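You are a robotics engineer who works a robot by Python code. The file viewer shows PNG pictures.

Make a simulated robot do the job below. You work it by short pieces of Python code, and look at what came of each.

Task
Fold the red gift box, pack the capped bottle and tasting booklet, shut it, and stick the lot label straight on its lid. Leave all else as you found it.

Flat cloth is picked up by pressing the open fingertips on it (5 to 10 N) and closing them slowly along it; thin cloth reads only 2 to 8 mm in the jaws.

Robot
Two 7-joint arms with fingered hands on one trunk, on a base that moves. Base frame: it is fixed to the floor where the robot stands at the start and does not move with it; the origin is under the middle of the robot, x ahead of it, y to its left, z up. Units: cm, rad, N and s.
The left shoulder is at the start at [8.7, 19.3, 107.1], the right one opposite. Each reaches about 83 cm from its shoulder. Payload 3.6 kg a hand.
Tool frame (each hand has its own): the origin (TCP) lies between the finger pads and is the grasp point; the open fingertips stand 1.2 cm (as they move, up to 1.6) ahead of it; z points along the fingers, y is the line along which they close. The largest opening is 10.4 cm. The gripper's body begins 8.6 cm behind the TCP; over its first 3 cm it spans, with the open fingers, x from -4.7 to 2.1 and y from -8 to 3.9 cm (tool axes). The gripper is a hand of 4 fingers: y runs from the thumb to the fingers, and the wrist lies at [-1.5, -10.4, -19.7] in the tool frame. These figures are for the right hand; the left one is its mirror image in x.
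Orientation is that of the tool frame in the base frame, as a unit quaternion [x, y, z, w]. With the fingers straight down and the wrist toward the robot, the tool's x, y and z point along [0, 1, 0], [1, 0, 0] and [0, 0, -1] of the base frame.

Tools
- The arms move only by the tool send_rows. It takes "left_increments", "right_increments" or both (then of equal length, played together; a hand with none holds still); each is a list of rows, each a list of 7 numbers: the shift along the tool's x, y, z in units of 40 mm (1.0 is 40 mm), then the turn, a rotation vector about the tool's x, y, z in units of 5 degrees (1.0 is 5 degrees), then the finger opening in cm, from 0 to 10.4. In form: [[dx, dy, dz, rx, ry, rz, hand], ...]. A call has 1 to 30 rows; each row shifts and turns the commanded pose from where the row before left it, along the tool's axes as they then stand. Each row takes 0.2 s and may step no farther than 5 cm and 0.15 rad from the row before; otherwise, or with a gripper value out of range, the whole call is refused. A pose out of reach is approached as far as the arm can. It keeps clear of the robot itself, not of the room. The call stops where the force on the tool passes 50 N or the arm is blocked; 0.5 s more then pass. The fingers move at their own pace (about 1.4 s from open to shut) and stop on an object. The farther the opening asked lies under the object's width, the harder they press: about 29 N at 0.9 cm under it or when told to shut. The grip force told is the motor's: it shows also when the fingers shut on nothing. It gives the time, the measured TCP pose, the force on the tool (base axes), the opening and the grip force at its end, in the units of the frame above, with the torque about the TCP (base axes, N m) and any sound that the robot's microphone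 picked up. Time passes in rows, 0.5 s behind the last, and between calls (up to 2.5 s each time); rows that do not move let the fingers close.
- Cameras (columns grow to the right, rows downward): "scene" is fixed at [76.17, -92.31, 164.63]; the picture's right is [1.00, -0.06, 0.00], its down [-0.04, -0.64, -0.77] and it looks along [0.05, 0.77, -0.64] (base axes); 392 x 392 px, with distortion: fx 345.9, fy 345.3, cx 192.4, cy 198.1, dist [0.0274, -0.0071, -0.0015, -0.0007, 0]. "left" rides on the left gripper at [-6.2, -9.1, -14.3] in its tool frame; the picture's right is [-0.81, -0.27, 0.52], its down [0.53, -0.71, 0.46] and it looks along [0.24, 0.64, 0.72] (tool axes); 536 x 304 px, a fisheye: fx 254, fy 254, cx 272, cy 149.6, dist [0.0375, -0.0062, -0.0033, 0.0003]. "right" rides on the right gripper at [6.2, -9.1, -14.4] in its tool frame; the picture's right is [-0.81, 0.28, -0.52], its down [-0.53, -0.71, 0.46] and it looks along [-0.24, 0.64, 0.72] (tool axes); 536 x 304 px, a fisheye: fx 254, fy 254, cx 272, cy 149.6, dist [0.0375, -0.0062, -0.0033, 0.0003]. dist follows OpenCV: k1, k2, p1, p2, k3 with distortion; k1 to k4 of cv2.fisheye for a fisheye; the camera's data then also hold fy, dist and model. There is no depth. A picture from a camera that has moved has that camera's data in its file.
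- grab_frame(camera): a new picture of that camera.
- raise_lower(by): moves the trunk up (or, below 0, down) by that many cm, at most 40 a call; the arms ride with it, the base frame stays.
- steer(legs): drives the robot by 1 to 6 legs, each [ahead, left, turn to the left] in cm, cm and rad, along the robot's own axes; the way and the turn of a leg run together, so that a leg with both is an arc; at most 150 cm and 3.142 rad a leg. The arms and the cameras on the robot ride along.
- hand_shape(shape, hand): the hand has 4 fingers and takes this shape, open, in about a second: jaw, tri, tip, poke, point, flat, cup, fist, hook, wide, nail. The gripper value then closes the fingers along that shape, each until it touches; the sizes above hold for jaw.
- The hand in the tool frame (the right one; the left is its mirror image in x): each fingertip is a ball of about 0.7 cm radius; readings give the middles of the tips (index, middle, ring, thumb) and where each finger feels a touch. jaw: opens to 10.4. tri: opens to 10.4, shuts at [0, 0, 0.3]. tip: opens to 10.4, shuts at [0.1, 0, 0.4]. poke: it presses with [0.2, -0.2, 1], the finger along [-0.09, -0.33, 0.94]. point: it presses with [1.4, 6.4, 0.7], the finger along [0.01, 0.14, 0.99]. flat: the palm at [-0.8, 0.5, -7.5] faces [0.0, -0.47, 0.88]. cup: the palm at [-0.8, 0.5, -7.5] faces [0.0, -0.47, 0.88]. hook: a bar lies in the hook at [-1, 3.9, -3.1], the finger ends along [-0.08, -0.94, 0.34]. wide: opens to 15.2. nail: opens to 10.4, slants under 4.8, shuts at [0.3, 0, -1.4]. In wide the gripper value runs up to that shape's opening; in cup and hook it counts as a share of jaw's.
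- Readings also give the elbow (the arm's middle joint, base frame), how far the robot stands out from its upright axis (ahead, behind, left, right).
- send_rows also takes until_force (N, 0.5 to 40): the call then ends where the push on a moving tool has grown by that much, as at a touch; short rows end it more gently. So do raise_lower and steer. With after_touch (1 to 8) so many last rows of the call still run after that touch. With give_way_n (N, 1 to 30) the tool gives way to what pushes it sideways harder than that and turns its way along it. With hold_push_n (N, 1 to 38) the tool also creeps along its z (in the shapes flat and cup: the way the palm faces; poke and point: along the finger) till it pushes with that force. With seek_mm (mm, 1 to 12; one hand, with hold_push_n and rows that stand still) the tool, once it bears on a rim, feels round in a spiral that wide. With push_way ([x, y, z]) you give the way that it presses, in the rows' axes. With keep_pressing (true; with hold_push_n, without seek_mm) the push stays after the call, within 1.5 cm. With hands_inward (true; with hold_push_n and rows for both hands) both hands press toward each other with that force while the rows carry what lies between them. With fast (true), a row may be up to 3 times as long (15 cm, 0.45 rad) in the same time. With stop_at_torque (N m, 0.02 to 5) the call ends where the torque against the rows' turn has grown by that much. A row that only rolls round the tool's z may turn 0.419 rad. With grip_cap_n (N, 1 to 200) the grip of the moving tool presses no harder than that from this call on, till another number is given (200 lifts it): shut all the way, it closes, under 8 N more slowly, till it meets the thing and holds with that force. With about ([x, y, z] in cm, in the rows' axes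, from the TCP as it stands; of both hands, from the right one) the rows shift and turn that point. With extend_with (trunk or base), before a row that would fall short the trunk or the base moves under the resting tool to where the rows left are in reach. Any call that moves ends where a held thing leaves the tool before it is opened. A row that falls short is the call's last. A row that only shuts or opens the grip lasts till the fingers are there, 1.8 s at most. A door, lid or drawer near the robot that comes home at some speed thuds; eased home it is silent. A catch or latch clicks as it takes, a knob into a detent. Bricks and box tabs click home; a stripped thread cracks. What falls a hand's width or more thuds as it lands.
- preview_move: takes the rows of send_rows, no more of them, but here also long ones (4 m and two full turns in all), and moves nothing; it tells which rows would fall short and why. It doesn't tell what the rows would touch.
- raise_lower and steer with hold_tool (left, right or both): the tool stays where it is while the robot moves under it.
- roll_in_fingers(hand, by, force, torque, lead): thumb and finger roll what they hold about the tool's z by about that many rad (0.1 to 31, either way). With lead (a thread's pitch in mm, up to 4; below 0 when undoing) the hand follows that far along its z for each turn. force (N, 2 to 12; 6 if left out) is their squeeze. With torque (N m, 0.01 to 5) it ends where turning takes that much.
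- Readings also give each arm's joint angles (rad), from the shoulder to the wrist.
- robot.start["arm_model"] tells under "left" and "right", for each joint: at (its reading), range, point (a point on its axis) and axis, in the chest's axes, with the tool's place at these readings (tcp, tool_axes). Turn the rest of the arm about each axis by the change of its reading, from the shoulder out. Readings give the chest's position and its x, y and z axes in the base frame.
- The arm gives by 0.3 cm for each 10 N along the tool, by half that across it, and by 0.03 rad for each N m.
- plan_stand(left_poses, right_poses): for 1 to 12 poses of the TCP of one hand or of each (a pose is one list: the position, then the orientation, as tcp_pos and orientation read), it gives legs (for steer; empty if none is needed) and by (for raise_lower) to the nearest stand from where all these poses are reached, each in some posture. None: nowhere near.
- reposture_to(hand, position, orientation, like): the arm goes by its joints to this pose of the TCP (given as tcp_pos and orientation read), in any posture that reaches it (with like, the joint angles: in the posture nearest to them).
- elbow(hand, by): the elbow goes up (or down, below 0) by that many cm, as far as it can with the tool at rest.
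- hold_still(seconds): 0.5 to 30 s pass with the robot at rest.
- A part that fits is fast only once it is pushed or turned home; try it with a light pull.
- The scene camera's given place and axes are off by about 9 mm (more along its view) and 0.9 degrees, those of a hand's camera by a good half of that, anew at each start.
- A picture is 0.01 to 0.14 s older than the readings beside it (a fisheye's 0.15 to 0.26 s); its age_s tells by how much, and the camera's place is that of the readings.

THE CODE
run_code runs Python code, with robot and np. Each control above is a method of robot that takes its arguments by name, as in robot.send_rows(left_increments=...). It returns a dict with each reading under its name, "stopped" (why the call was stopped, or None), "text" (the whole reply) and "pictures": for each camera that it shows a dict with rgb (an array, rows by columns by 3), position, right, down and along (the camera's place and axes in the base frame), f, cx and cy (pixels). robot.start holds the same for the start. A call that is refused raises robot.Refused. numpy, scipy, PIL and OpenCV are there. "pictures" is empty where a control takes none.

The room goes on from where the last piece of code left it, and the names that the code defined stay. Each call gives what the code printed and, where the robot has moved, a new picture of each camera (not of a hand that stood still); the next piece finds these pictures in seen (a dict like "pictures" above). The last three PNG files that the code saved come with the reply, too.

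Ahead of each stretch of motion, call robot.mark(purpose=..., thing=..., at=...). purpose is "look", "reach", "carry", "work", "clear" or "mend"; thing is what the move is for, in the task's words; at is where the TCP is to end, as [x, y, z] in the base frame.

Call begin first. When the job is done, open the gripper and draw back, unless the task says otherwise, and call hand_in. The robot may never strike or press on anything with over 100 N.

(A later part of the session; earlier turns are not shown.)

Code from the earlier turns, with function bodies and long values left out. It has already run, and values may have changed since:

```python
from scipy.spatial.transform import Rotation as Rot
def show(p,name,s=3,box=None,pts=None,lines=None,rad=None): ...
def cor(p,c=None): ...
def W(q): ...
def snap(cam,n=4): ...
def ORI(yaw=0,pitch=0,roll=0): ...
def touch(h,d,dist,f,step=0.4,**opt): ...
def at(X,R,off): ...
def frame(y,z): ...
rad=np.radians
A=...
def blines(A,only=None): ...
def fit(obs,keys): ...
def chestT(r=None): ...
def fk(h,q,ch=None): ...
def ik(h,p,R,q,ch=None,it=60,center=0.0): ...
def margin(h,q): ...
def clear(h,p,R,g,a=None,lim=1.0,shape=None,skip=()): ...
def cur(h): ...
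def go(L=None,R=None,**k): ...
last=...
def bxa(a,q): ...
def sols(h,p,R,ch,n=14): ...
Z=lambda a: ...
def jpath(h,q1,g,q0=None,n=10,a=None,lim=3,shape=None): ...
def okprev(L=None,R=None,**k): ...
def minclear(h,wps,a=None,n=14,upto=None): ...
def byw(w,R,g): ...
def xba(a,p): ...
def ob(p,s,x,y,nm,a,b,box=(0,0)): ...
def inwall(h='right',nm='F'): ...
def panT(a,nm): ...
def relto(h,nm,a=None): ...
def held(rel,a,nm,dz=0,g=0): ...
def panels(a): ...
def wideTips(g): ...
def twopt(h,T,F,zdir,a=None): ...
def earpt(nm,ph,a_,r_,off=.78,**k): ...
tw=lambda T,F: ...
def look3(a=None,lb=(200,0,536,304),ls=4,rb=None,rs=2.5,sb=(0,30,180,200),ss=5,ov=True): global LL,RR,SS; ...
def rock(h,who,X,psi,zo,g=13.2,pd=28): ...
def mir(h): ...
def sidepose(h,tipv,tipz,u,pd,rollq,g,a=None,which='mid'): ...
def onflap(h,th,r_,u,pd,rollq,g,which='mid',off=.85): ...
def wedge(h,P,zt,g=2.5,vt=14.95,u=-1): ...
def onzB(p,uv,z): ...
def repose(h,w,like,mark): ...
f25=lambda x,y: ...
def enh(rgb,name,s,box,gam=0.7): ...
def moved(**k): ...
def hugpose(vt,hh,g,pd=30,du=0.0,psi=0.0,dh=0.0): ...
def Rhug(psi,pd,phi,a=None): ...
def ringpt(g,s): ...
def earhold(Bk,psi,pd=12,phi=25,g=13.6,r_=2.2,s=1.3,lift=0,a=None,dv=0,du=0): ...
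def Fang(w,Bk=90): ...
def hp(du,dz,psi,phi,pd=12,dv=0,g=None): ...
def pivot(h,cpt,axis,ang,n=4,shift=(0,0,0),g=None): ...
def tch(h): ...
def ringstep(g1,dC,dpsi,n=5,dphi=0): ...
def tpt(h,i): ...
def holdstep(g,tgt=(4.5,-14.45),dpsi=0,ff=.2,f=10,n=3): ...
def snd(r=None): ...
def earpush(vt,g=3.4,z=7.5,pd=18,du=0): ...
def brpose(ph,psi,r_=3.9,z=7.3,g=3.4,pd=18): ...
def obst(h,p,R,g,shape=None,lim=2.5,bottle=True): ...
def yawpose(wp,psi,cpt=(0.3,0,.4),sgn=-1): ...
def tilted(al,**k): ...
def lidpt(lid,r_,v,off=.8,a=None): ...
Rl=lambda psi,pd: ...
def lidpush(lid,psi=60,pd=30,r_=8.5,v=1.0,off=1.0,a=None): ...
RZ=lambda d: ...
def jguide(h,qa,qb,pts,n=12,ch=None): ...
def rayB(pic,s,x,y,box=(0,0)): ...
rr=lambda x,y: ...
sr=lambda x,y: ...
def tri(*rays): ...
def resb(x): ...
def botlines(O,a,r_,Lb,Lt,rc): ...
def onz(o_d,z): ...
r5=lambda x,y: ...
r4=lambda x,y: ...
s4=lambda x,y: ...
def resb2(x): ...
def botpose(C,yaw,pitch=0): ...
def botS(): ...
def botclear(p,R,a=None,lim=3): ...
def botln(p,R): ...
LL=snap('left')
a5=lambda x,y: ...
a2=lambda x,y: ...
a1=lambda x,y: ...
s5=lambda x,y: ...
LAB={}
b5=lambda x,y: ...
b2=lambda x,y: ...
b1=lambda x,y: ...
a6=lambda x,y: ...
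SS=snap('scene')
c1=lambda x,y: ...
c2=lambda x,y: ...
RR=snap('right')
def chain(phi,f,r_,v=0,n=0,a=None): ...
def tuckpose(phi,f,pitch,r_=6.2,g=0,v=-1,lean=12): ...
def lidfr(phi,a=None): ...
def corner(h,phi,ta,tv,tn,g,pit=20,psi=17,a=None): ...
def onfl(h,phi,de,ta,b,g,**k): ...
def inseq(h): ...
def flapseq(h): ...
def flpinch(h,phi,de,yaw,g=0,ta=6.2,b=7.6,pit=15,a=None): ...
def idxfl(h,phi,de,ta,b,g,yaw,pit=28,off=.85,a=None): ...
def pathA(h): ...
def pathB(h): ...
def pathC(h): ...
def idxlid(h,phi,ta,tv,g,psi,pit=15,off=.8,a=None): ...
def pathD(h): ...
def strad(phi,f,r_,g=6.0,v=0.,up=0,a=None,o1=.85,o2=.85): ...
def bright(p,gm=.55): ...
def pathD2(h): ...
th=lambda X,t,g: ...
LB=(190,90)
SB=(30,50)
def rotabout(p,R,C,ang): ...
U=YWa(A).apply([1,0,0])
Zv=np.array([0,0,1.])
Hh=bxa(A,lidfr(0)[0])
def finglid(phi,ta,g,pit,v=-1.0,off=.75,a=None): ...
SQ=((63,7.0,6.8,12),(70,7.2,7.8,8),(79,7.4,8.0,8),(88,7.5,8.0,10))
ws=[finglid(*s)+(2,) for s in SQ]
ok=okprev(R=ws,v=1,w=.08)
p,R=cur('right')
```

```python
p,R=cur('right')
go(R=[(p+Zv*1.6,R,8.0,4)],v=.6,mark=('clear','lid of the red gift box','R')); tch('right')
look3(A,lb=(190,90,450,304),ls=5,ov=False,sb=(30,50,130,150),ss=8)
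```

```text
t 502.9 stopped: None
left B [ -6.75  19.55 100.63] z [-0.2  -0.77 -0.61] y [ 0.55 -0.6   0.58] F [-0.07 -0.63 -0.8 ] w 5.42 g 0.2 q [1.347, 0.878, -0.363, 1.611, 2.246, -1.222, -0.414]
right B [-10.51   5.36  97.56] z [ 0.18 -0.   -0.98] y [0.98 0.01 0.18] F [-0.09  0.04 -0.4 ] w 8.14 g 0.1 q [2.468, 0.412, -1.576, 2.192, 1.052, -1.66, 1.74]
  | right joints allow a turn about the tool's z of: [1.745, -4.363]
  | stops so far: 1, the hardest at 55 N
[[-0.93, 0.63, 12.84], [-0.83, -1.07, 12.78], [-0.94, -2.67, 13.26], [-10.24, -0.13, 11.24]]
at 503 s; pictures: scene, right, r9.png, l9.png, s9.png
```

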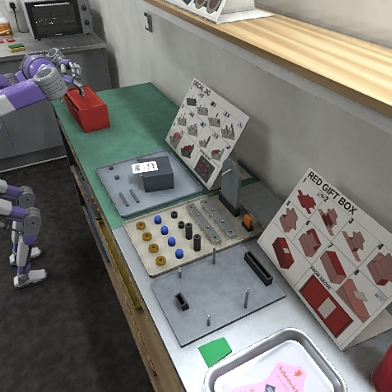

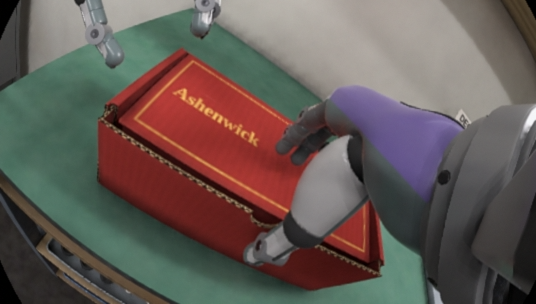

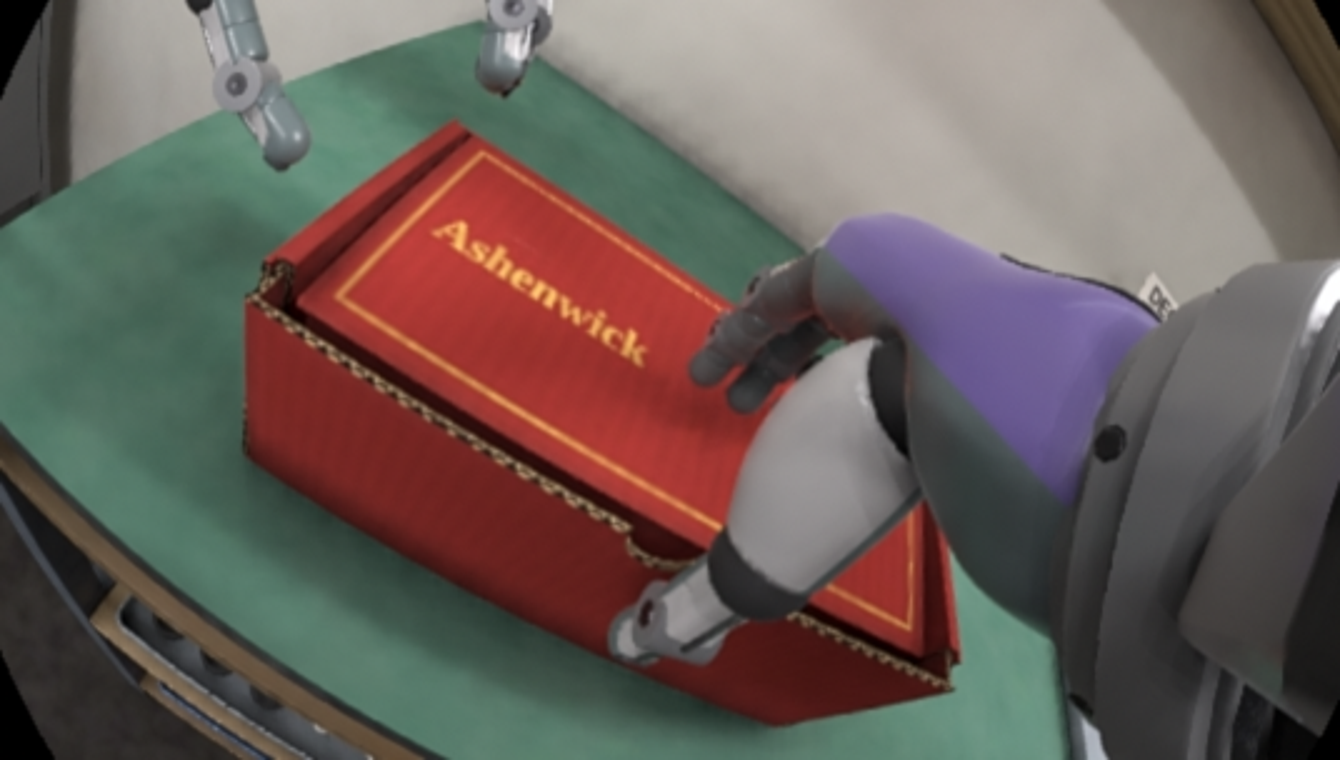

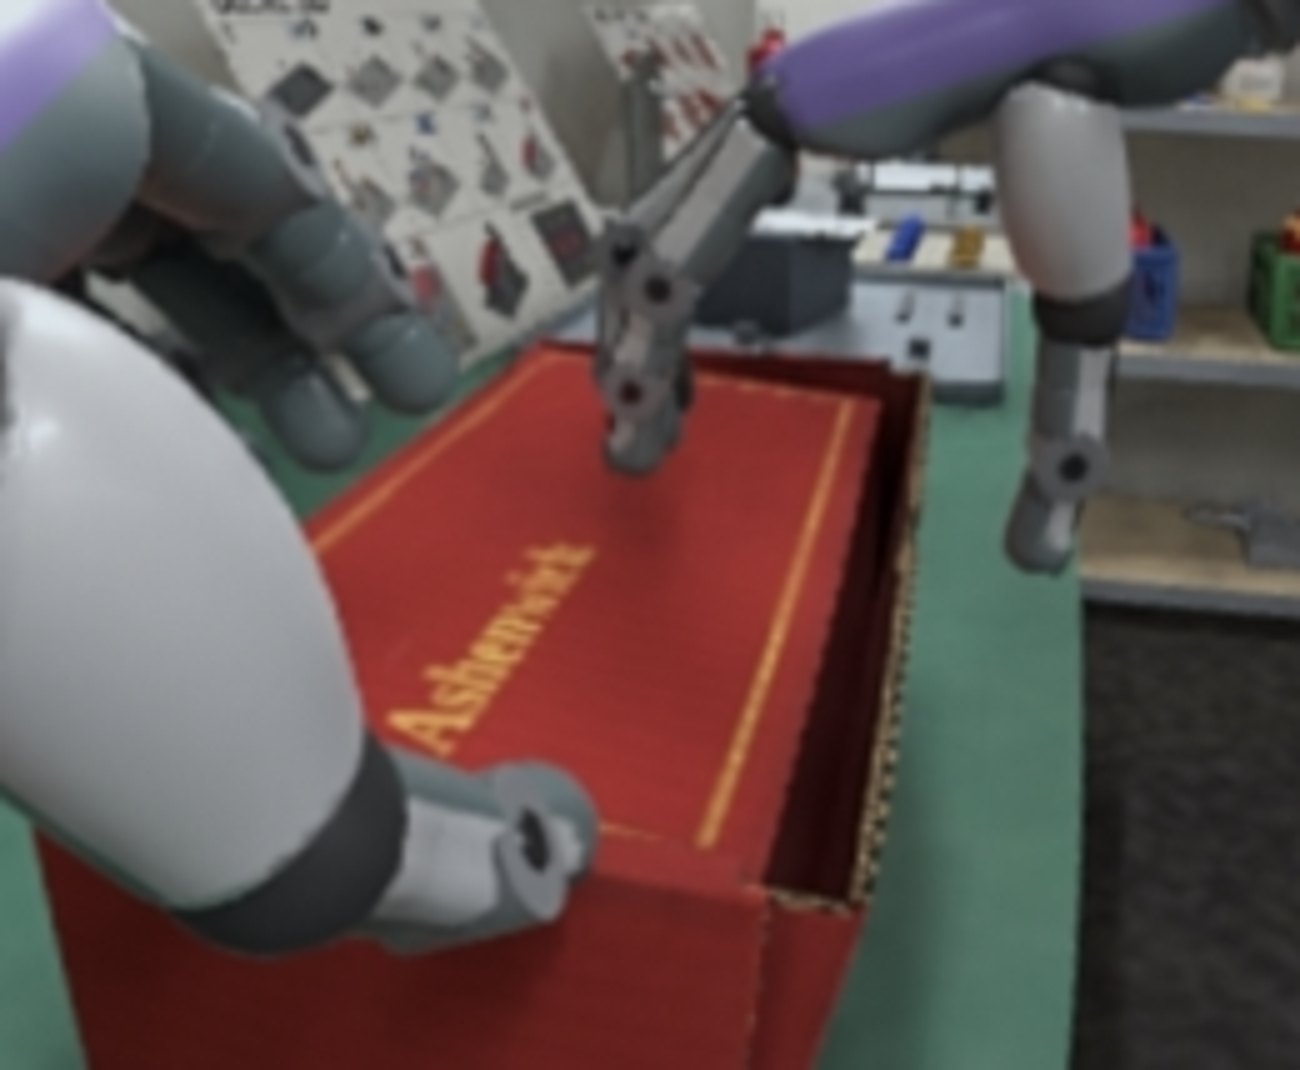

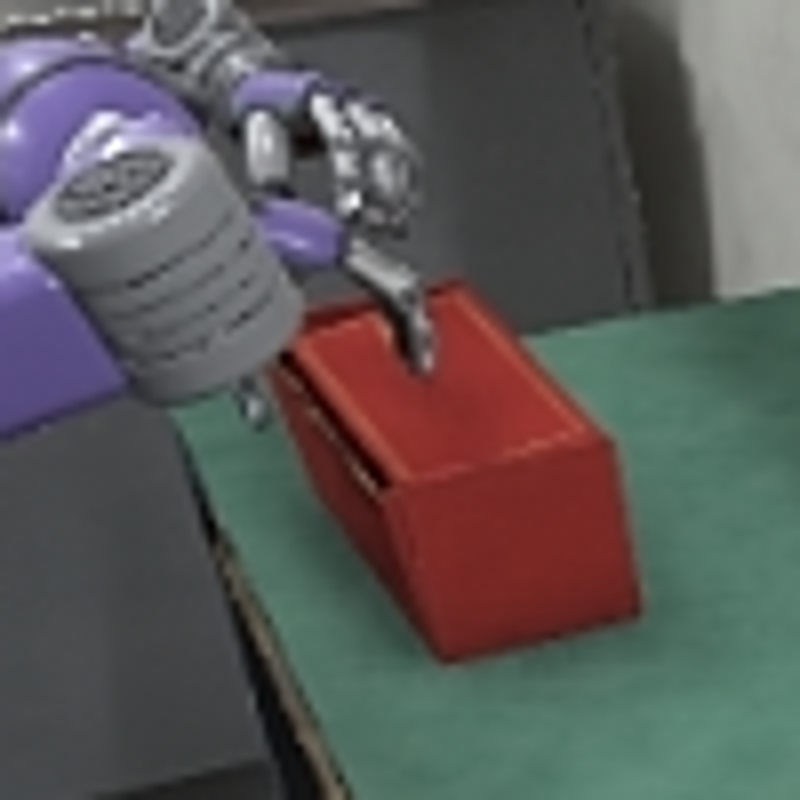

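```python
obs=[ob(RR,2.5,297,303,'lid',13.18,12.3),ob(RR,2.5,925,652,'lid',-13.18,12.3),ob(RR,2.5,247,296,'F',13.95,11.35),ob(RR,2.5,953,689,'F',-13.95,11.35),ob(RR,2.5,245,452,'base',14.2,-6.35),ob(RR,2.5,778,724,'base',-14.2,-6.35),ob(RR,2.5,456,121,'oL',6.3,11.55),
     ob(LL,5,880,400,'lid',-13.18,12.3,LB),ob(LL,5,862,912,'F',13.95,11.35,LB),ob(LL,5,928,375,'F',-13.95,11.35,LB),ob(LL,5,765,897,'oL',-6.3,11.55,LB),ob(LL,5,890,362,'iR',-5.95,0,LB),
     ob(SS,8,643,613,'base',-14.35,6.3,SB),ob(SS,8,613,440,'oR',6.3,11.45,SB),ob(SS,8,446,663,'base',-14.35,-6.3,SB)]
A['Bk']=89.5
fit(obs,['du','dv','yaw','lid','F'])
ln=blines(A,only=('F','B','lid','oL','oR','base')); show(cor(RR),'r9.png',s=4,box=(80,30,400,304),lines=ln); show(cor(LL),'l9.png',s=5,box=(190,90,450,304),lines=ln)
print(LAB)
def TT(yaw,th,roll=0):
    "thumb on top; fingers point along yaw, th degrees down"
    z=np.array([np.cos(rad(th)),0,-np.sin(rad(th))]); y=np.array([-np.sin(rad(th)),0,-np.cos(rad(th))]); return RZ(yaw)*Rot.from_euler('x',roll,degrees=True)*frame(y,z)
ch=chestT()
for nm,p_,R_ in(('pick',[-5,-59.3,92.8],TT(-15,0)),('pick10',[-5,-59.3,92.8],TT(-15,10)),('place',[-8,3.3,100],TT(0,25)),('pickB',[-5,-59.3,92.8],ORI(-15,70)),('placeB',[-8,3.3,100],ORI(0,68))):
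    print(nm); 
    for q in sols('right',np.array(p_,float),R_,ch): print('  ',q.round(2),'mar %.2f'%margin('right',q),'elbow',fk('right',q,ch)[2][3].round(0))
print(last['right_joint angles'])
```

```text
{'du': -4.7, 'dv': 5.38, 'yaw': 1.11, 'lid': 95.1, 'F': 82.85} res [-0.3 -1.6 -1.9  0.9 -0.3  0.1 -0.8 -0.1 -0.3  1.6 -1.4  1.1  1.1 -1.4 -0.7 -0.4  0.1 -1.9 -0.  -1.3  0.1 -2.7 -2.3  0.4  0.5  0.1  0.3 -0.9 -0.5
  0.2]
{'FL': array([  3.61, -58.79,  92.85]), 'FR': array([  1.94, -64.63,  92.9 ]), 'NL': array([ -5.2 , -56.3 ,  92.73]), 'NR': array([ -6.78, -62.3 ,  92.86]), 'barL': array([ -2.27, -55.08,  92.66]), 'barR': array([ -5.02, -64.74,  92.78]), 'dispFL': array([ -1.03, -54.6 ,  92.56]), 'dispFR': array([ -4.27, -65.88,  92.68]), 'bkBL': array([ -6.51, -58.81,  86.79]), 'bkBR': array([ -6.75, -70.94,  87.19]), 'bkFL': array([-14.39, -58.95,  87.09]), 'dispbaseFR': array([ -4.35, -65.93,  86.22])}
pick
   [-0.17  1.36  0.81  1.6  -1.89  0.69  0.21] mar 0.91 elbow [-52. -46. 103.]
   [ 0.47  2.02 -0.56  1.6  -0.38  0.01 -0.65] mar 0.54 elbow [-46. -44. 119.]
   [ 1.53  1.72 -1.16  1.6   1.39 -0.44 -2.81] mar 0.19 elbow [-51. -46. 110.]
   [ 1.53  1.72 -1.17  1.6  -1.75  0.44  0.33] mar 0.84 elbow [-51. -46. 110.]
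   [ 2.34  0.23  1.85  1.6   2.36  1.34 -1.8 ] mar 0.50 elbow [-21. -25. 112.]
   [ 2.14  0.19  1.68  1.6  -0.61 -1.49  1.51] mar 0.52 elbow [-20. -24. 106.]
   [-0.41  1.4   0.98  1.6   1.29 -0.63 -2.9 ] mar 0.10 elbow [-52. -46. 104.]
   [ 0.46  2.03 -0.56  1.6   0.72  0.01 -1.74] mar 0.53 elbow [-46. -44. 119.]
pick10
   [ 1.67  1.66 -1.15  1.52 -1.65  0.76  0.18] mar 0.91 elbow [-50. -47. 108.]
   [ 0.35  2.13 -0.48  1.52 -0.53  0.22 -0.39] mar 0.44 elbow [-44. -42. 122.]
   [ 0.31  1.36  0.5   1.52 -1.87  1.02  0.12] mar 0.99 elbow [-49. -46. 102.]
   [ 2.24  0.2   1.67  1.52 -0.89 -1.42  1.58] mar 0.59 elbow [-20. -25. 109.]
   [ 1.63  1.66 -1.12  1.52  1.49 -0.75 -2.96] mar 0.04 elbow [-50. -47. 109.]
place
   [ 2.48  0.37 -1.53  2.04 -1.72  1.62  1.66] mar 0.39 elbow [-21. -24. 117.]
   [ 2.48  0.37 -1.53  2.04  1.41 -1.62 -1.49] mar 0.38 elbow [-21. -24. 117.]
pickB
   [0.11 1.18 0.36 1.42 1.2  0.5  0.05] mar 1.09 elbow [-53. -44.  96.]
   [0.38 0.89 0.53 1.42 0.13 0.27 0.79] mar 1.09 elbow [-52. -40.  89.]
   [ 1.05  0.36  1.12  1.42  1.41 -0.93 -1.35] mar 0.76 elbow [-37. -29.  82.]
   [ 0.68  0.59  0.79  1.42 -1.2   0.5   1.73] mar 0.99 elbow [-46. -34.  83.]
   [ 1.26  1.61 -1.32  1.42  1.74  0.94 -0.01] mar 0.95 elbow [-49. -47. 107.]
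placeB
   [ 0.82  0.08 -0.82  2.38 -1.   -1.05  0.7 ] mar 0.13 elbow [-41. -16.  77.]
[2.468, 0.412, -1.576, 2.192, 1.052, -1.66, 1.74]
at 503 s; pictures: r9.png, l9.png
```

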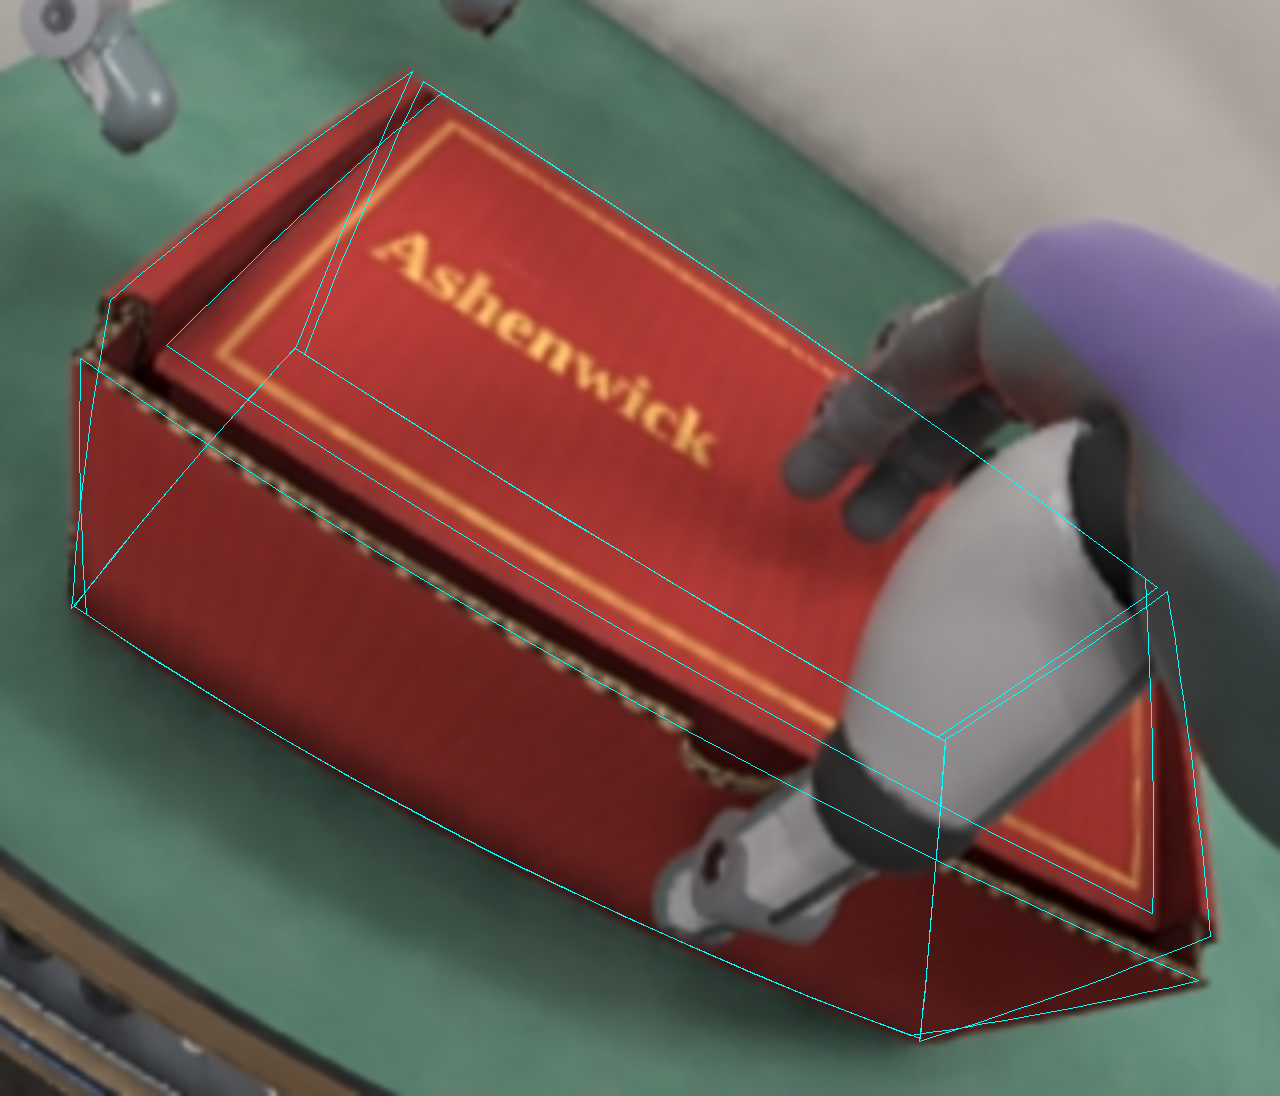

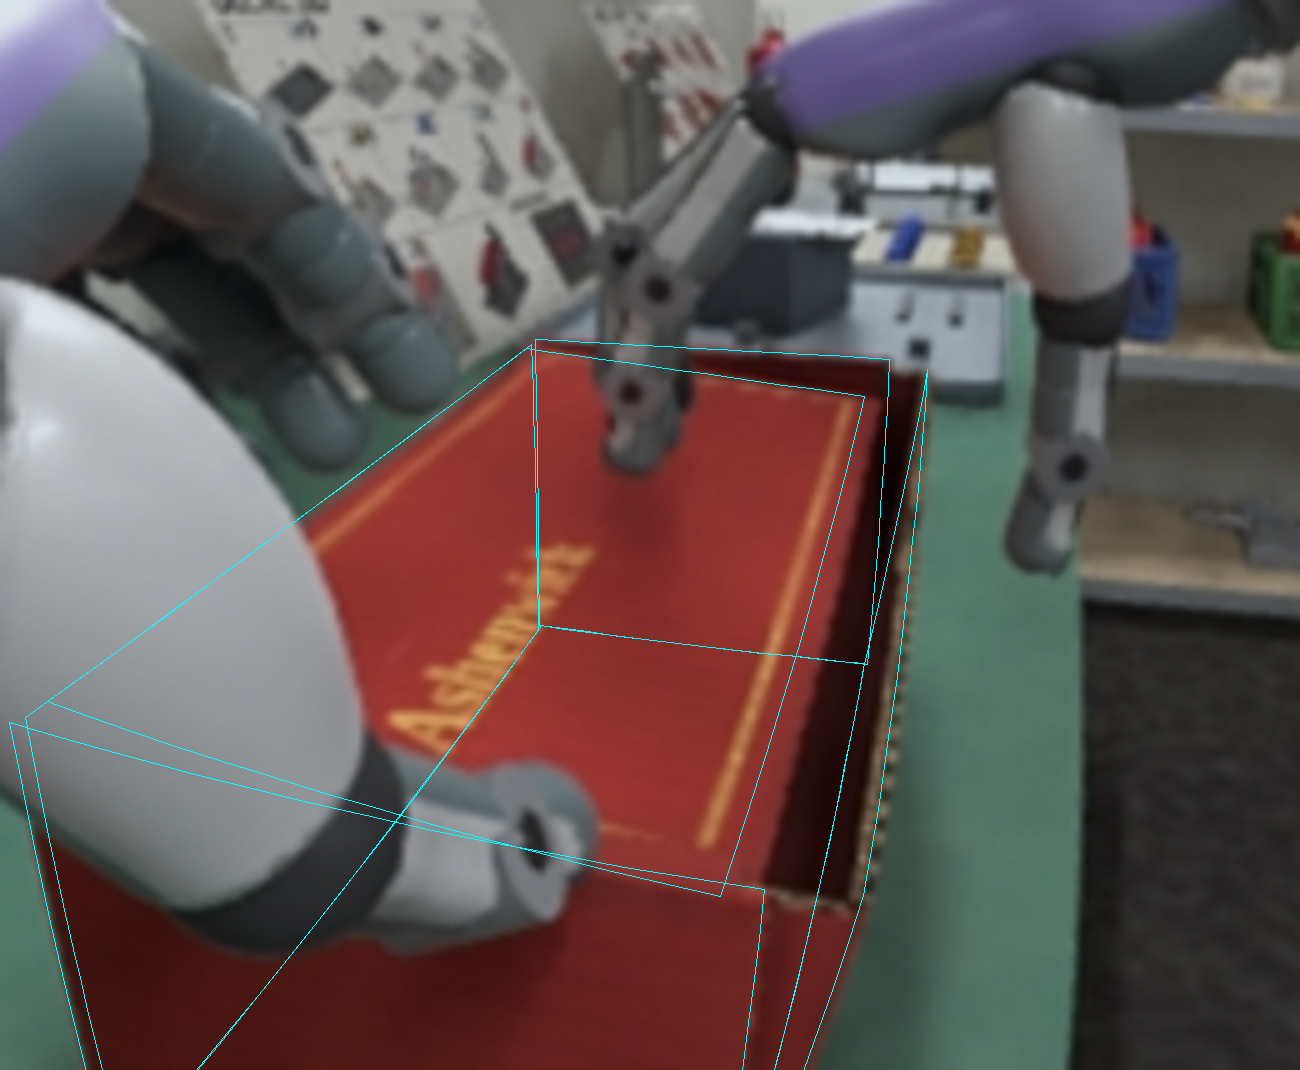

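```python
def onlid(ray,a=None):
    a=a or A; o,x,y,_=panels(a)['lid']; n=np.cross(x,y); n*=np.sign(n[2]); o=o+.15*n; P0,d=ray; t=((o-P0)@n)/(d@n); X=P0+t*d; return X
for nm,(x,y) in dict(A0=(372,255),k_bot=(712,468),k_top=(718,437),gBL=(452,124),gFL=(219,356),gFR=(1138,888)).items():
    print(nm,xba(A,onlid(rayB(RR,4,x,y,(80,30)))).round(2))
LC=(LAB['NL']+LAB['NR'])/2+[.25,0,-.15]; ld=((LAB['FL']+LAB['FR'])-(LAB['NL']+LAB['NR'])); ld/=np.linalg.norm(ld); lyaw=np.degrees(np.arctan2(ld[1],ld[0])); print(LC,ld,lyaw)
Rp=TT(lyaw,6); pre=(LC-ld*4.5+Zv*3,Rp,3.0)
qpre,e=ik('right',pre[0],Rp,[1.53,1.72,-1.17,1.6,-1.75,.44,.33],chestT(),center=.1); print(qpre,e)
p,R=cur('right'); up=(p+[-1,-6,8],R,3.0); q0,e=ik('right',up[0],R,last['right_joint angles'],chestT(),center=.1); print(q0,e)
for t in np.linspace(0,1,11):
    pp,Rm,J,_=fk('right',q0+(qpre-q0)*t); Rr=Rot.from_matrix(Rm)
    print('%.1f'%t,pp.round(1),'z',Rm[:,2].round(1),'el',J[3].round(0),clear('right',pp,Rr,3,A,4,'wide'),obst('right',pp,Rr,3,'wide',4,False))
```

```text
A0 [-0.62 11.27 10.94]
k_bot [-0.48  2.15 10.95]
k_top [ 0.52  2.28 11.04]
gBL [ 5.14 12.24 11.41]
gFL [-5.2  12.19 10.58]
gFR [ -5.17 -12.36  10.58]
[ -5.74 -59.3   92.65] [ 0.96 -0.26  0.01] -15.326610797550265
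[ 1.5   1.9  -1.09  1.75 -1.6   0.57  0.27] 1.8543421130200336e-12
[ 2.56  0.6  -1.38  2.22  1.25 -1.72  1.54] 1.7372654966106125e-14
0.0 [-11.5  -0.6 105.6] z [ 0.2 -0.  -1. ] el [-25. -31. 118.] {} {}
0.1 [ -4.4  -2.1 108.3] z [ 0.4  0.1 -0.9] el [-26. -34. 115.] {} {}
0.2 [  1.6  -6.5 111.4] z [ 0.6  0.1 -0.8] el [-28. -37. 112.] {} {}
0.3 [  5.6 -12.9 113.9] z [ 0.8  0.  -0.6] el [-31. -40. 110.] {} {}
0.4 [  7.4 -19.7 115.3] z [ 0.9 -0.1 -0.4] el [-34. -42. 108.] {} {}
0.5 [  7.4 -25.8 115.3] z [ 0.9 -0.3 -0.2] el [-38. -44. 107.] {} {}
0.6 [  6.3 -31.  113.4] z [ 0.9 -0.4  0. ] el [-42. -45. 106.] {} {}
0.7 [  4.5 -35.9 109.6] z [ 0.9 -0.4  0.1] el [-46. -46. 107.] {} {}
0.8 [  1.6 -41.6 104.4] z [ 0.9 -0.3  0.2] el [-49. -47. 108.] {} {}
0.9 [ -3.  -49.   99.1] z [ 1.  -0.2  0.1] el [-53. -46. 110.] {} {}
1.0 [-10.1 -58.1  95.6] z [ 1.  -0.3 -0.1] el [-55. -46. 113.] {} {'disp:ringtip': 1.9}
at 503 s; pictures: none, as the robot has not moved
```

```python
pre=(LC-ld*7+Zv*4,Rp,3.0)
qpre,e=ik('right',pre[0],Rp,[1.53,1.72,-1.17,1.6,-1.75,.44,.33],chestT(),center=.1); print(qpre,e)
bad=False
for t in np.linspace(.8,1,9):
    pp,Rm,J,_=fk('right',q0+(qpre-q0)*t); o=obst('right',pp,Rot.from_matrix(Rm),3,'wide',4.5,False); print('%.2f'%t,pp.round(1),o); bad|=any(v<2.5 for v in o.values())
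ws=[(p+[-.5,-.7,4],R,7.5),up]
ok=okprev(R=ws); print(ok,bad)
if ok[0] and not bad:
    go(R=ws,mark=('clear','red gift box','R'))
    repose('right',pre,qpre,('reach','lot label'))
    RR=snap('right'); SS=snap('scene')
    LP=[W(LAB[k]) for k in('FL','FR','NR','NL')]
    show(cor(RR),'r9.png',s=2.5,lines=[(LP[i],LP[(i+1)%4]) for i in range(4)]); show(cor(SS),'s9.png',s=5,box=(20,80,220,240))
```

```text
[ 1.52  1.99 -1.13  1.84 -1.57  0.55  0.27] 2.807593862512324e-12
0.80 [ -0.4 -41.8 104.9] {}
0.83 [ -1.4 -43.4 103.5] {}
0.85 [ -2.6 -45.1 102.2] {}
0.88 [ -3.8 -46.9 101. ] {}
0.90 [ -5.3 -48.8  99.8] {}
0.93 [ -6.8 -50.8  98.7] {'disp:indextip': 4.1}
0.95 [ -8.6 -53.   97.8] {'disp:indextip': 2.1}
0.97 [-10.4 -55.2  97.1] {'disp:middletip': 2.6}
1.00 [-12.5 -57.5  96.6] {'disp:ringtip': 4.4}
(True, 6, 'every row is in reach') True
at 503 s; pictures: scene
```

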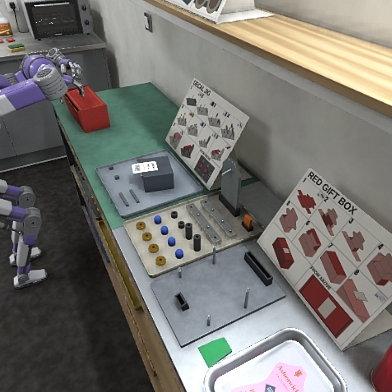

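```python
pre=(LC-ld*8+Zv*6,Rp,3.0)
qpre,e=ik('right',pre[0],Rp,[1.53,1.72,-1.17,1.6,-1.75,.44,.33],chestT(),center=.1); print(qpre,e)
bad=False
for t in np.linspace(.8,1,9):
    pp,Rm,J,_=fk('right',q0+(qpre-q0)*t); o=obst('right',pp,Rot.from_matrix(Rm),3,'wide',4.5,False); bad|=any(v<3 for v in o.values()); print('%.2f'%t,pp.round(1),o)
ok=okprev(R=ws); print(ok,bad)
if ok[0] and not bad:
    go(R=ws,mark=('clear','red gift box','R'))
    repose('right',pre,qpre,('reach','lot label'))
    RR=snap('right'); SS=snap('scene')
    LP=[W(LAB[k]) for k in('FL','FR','NR','NL')]
    show(cor(RR),'r9.png',s=2.5,lines=[(LP[i],LP[(i+1)%4]) for i in range(4)]); show(cor(SS),'s9.png',s=5,box=(20,80,220,240))
```

```text
[ 1.56  2.03 -1.11  1.86 -1.53  0.6   0.24] 4.69233284209685e-13
0.80 [ -1.3 -41.6 106.7] {}
0.83 [ -2.3 -43.2 105.4] {}
0.85 [ -3.4 -44.8 104.1] {}
0.88 [ -4.7 -46.7 102.9] {}
0.90 [ -6.1 -48.6 101.7] {}
0.93 [ -7.7 -50.6 100.7] {}
0.95 [ -9.5 -52.7  99.8] {'disp:indextip': 4.1}
0.97 [-11.4 -54.9  99.1] {}
1.00 [-13.5 -57.2  98.6] {}
(True, 6, 'every row is in reach') False
t 504.6 stopped: None
left B [ -6.76  19.54 100.63] z [-0.2  -0.77 -0.61] y [ 0.55 -0.6   0.58] F [-0.68  0.43 -0.4 ] w 5.42 g 0.2 q [1.354, 0.88, -0.361, 1.613, 2.246, -1.222, -0.408]
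right B [-11.46  -0.8  105.63] z [ 0.18 -0.   -0.98] y [0.98 0.01 0.18] F [-0.23  0.44 -0.1 ] w 3.22 g 0.1 q [2.613, 0.621, -1.426, 2.218, 1.274, -1.677, 1.543]
  | right joints allow a turn about the tool's z of: [1.745, -4.014]
  | stops so far: 1, the hardest at 55 N
t 508.7 stopped: None
left B [ -6.75  19.55 100.61] z [-0.2  -0.77 -0.61] y [ 0.55 -0.6   0.58] F [ 0.05 -0.36  0.4 ] w 5.42 g 0.0 q [1.349, 0.878, -0.363, 1.611, 2.246, -1.222, -0.414]
right B [-13.47 -57.15  98.69] z [ 0.96 -0.27 -0.1 ] y [-0.1   0.02 -0.99] F [ 0.69 -0.88  0.5 ] w 2.87 g 0.0 q [1.504, 2.042, -1.08, 1.859, -1.508, 0.574, 0.236]
  | stops so far: 1, the hardest at 55 N
at 509 s; pictures: scene, right, r9.png, s9.png
```

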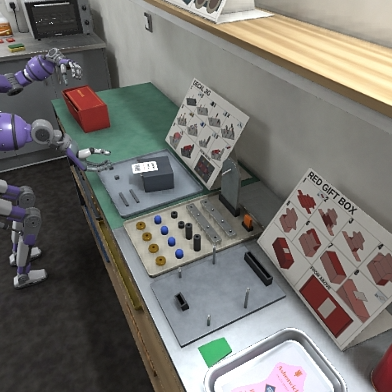

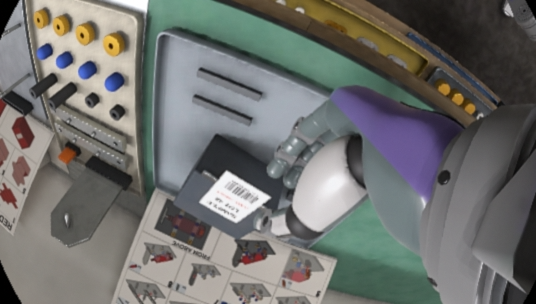

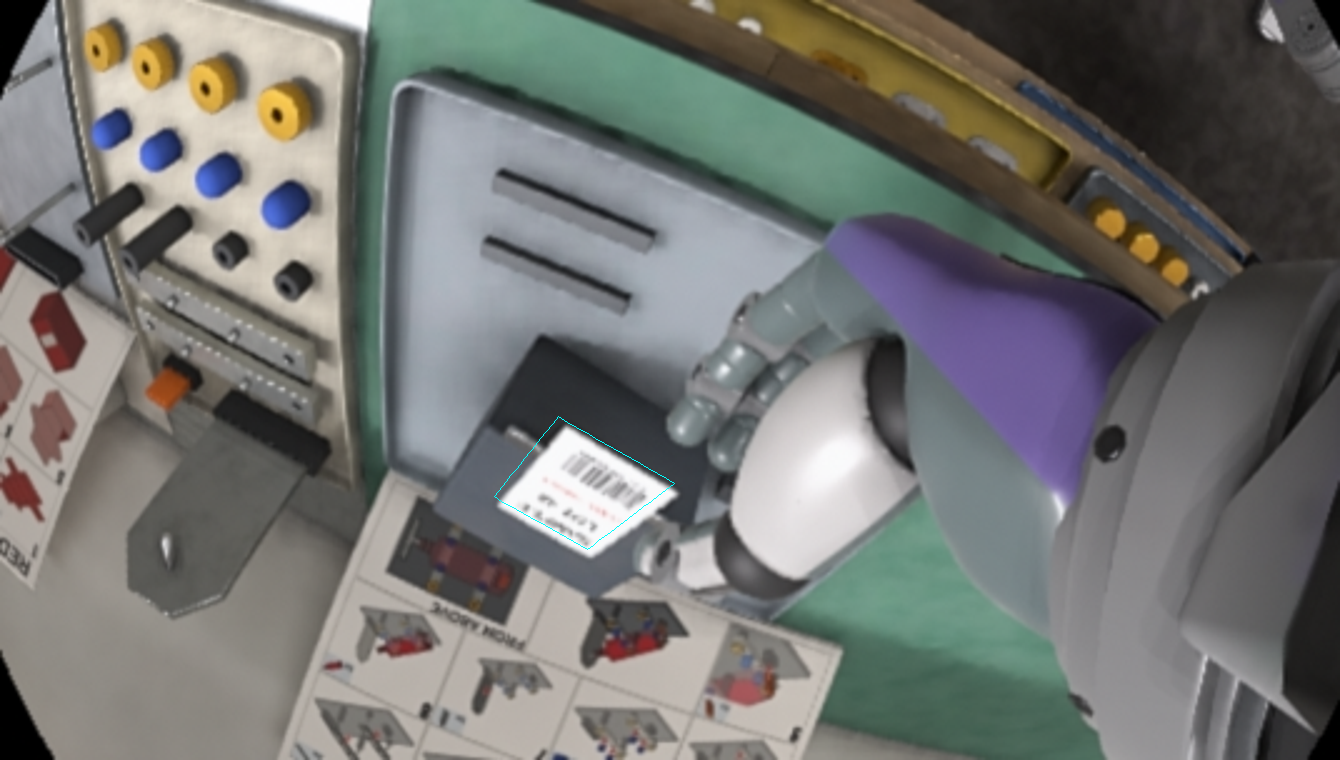

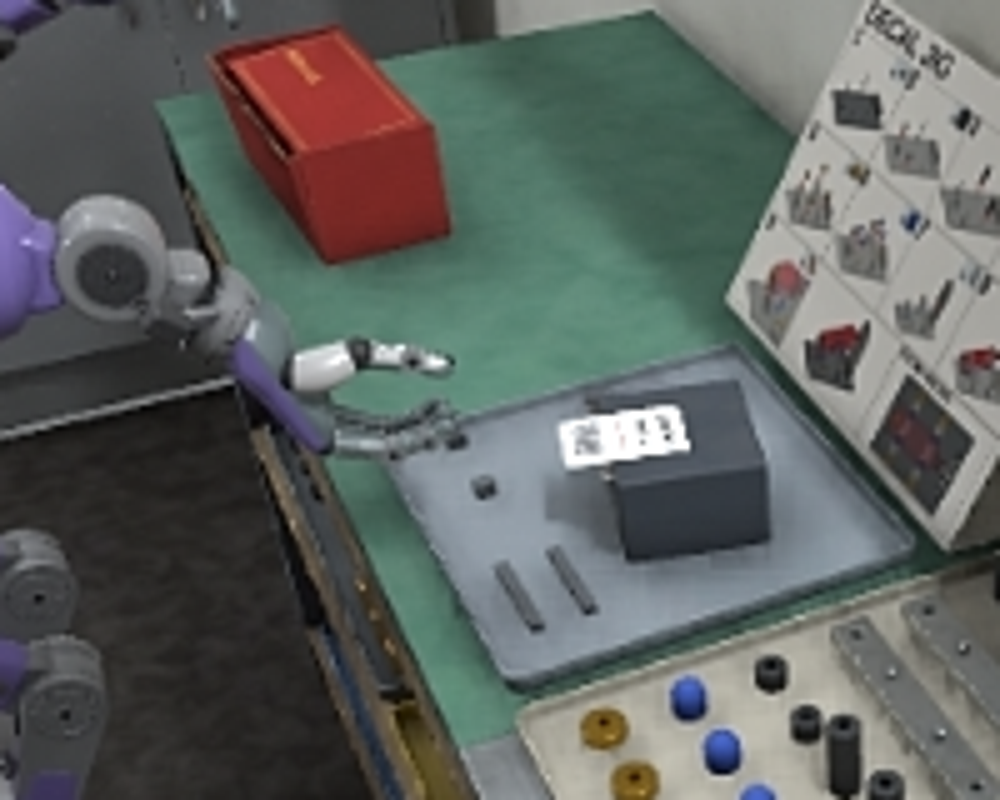

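```python
show(cor(RR),'r9.png',s=10,box=(180,140,300,240)); show(cor(SS),'s9.png',s=16,box=(122,150,182,200)); R1pic=RR
```

```text
at 509 s; pictures: r9.png, s9.png
```

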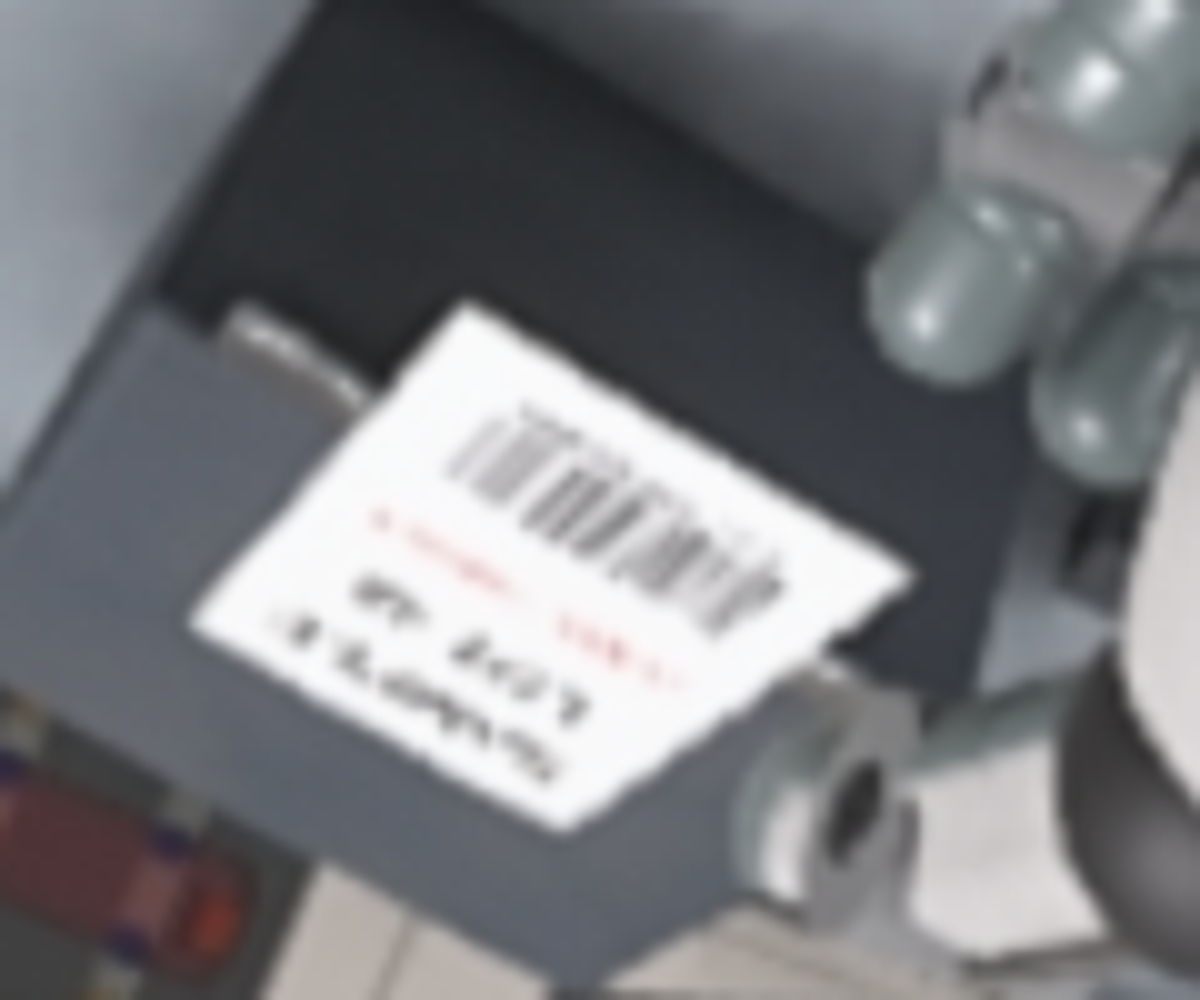

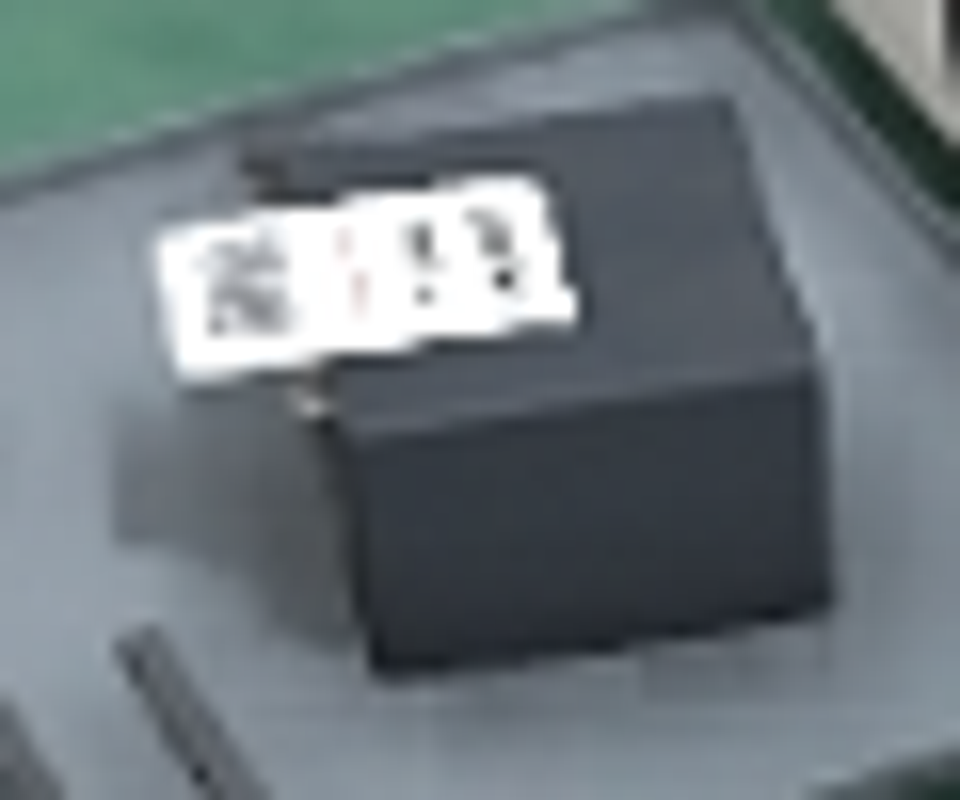

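```python
PR=dict(NR=(465,298),NL=(920,574),FL=(565,836),FR=(188,624),barR=(238,305),dispFR=(150,297)); PS=dict(NR=(185,384),NL=(153,232),FL=(537,174),FR=(582,320),barR=(300,412),dispFR=(352,432))
LB2={}
for k in PR:
    a_=rayB(RR,10,*PR[k],(180,140)); b_=rayB(SS,16,*PS[k],(122,150)); t=tri(a_,b_); print(k,t,onz(a_,92.7).round(2)); LB2[k]=np.array(t[0] if isinstance(t,tuple) else t)
```

```text
NR (array([ -6.61, -61.93,  92.81]), [0.12, 0.12]) [ -6.29 -61.92  92.7 ]
NL (array([ -5.04, -55.97,  92.91]), [0.11, 0.11]) [ -4.57 -55.87  92.7 ]
FL (array([  3.6 , -58.48,  93.2 ]), [0.13, 0.13]) [  4.84 -58.38  92.7 ]
FR (array([  2.04, -64.38,  93.13]), [0.16, 0.16]) [  3.13 -64.47  92.7 ]
barR (array([ -4.9 , -64.44,  92.92]), [0.05, 0.05]) [ -4.51 -64.49  92.7 ]
dispFR (array([ -4.15, -65.57,  92.79]), [0.04, 0.04]) [ -3.97 -65.59  92.7 ]
at 509 s; pictures: none, as the robot has not moved
```

```python
LC=np.array([-5.65,-58.95,92.78]); lyaw=-15.3; ld=RZ(lyaw).apply([1,0,0]); lr=RZ(lyaw).apply([0,-1,0]); Rp=TT(lyaw,3)
ws=[(LC-ld*5.5+Zv*2.2+lr*.2,Rp,2.8),(LC-ld*2.2+lr*.25,Rp,2.8)]
print([obst('right',*w,'wide',2.5,False) for w in ws])
ok=okprev(R=ws,v=2.2); print(ok)
if ok[0]:
    go(R=ws,v=2.2,mark=('reach','lot label','R'))
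    RR=snap('right'); SS=snap('scene')
    show(cor(RR),'r9.png',s=7,box=(160,120,330,290)); show(cor(SS),'s9.png',s=12,box=(100,140,182,200))
```

```text
[{}, {'tray:middle': 1.4, 'disp:ringtip': -0.5}]
(True, 6, 'every row is in reach')
t 510.3 stopped: None
left B [ -6.76  19.55 100.63] z [-0.2  -0.77 -0.61] y [ 0.55 -0.6   0.58] F [ 0.14 -0.18  0.5 ] w 5.42 g 0.1 q [1.349, 0.878, -0.363, 1.611, 2.246, -1.222, -0.414]
right B [ -7.86 -58.57  92.67] z [ 0.96 -0.26 -0.06] y [-0.05  0.02 -1.  ] F [-0.23  0.22 -0.7 ] w 2.84 g 0.1 q [1.429, 1.82, -1.115, 1.689, -1.696, 0.44, 0.34]
  | right joints allow a turn about the tool's z of: [4.712, -0.873]
  | stops so far: 1, the hardest at 55 N
at 510 s; pictures: scene, right, r9.png, s9.png
```

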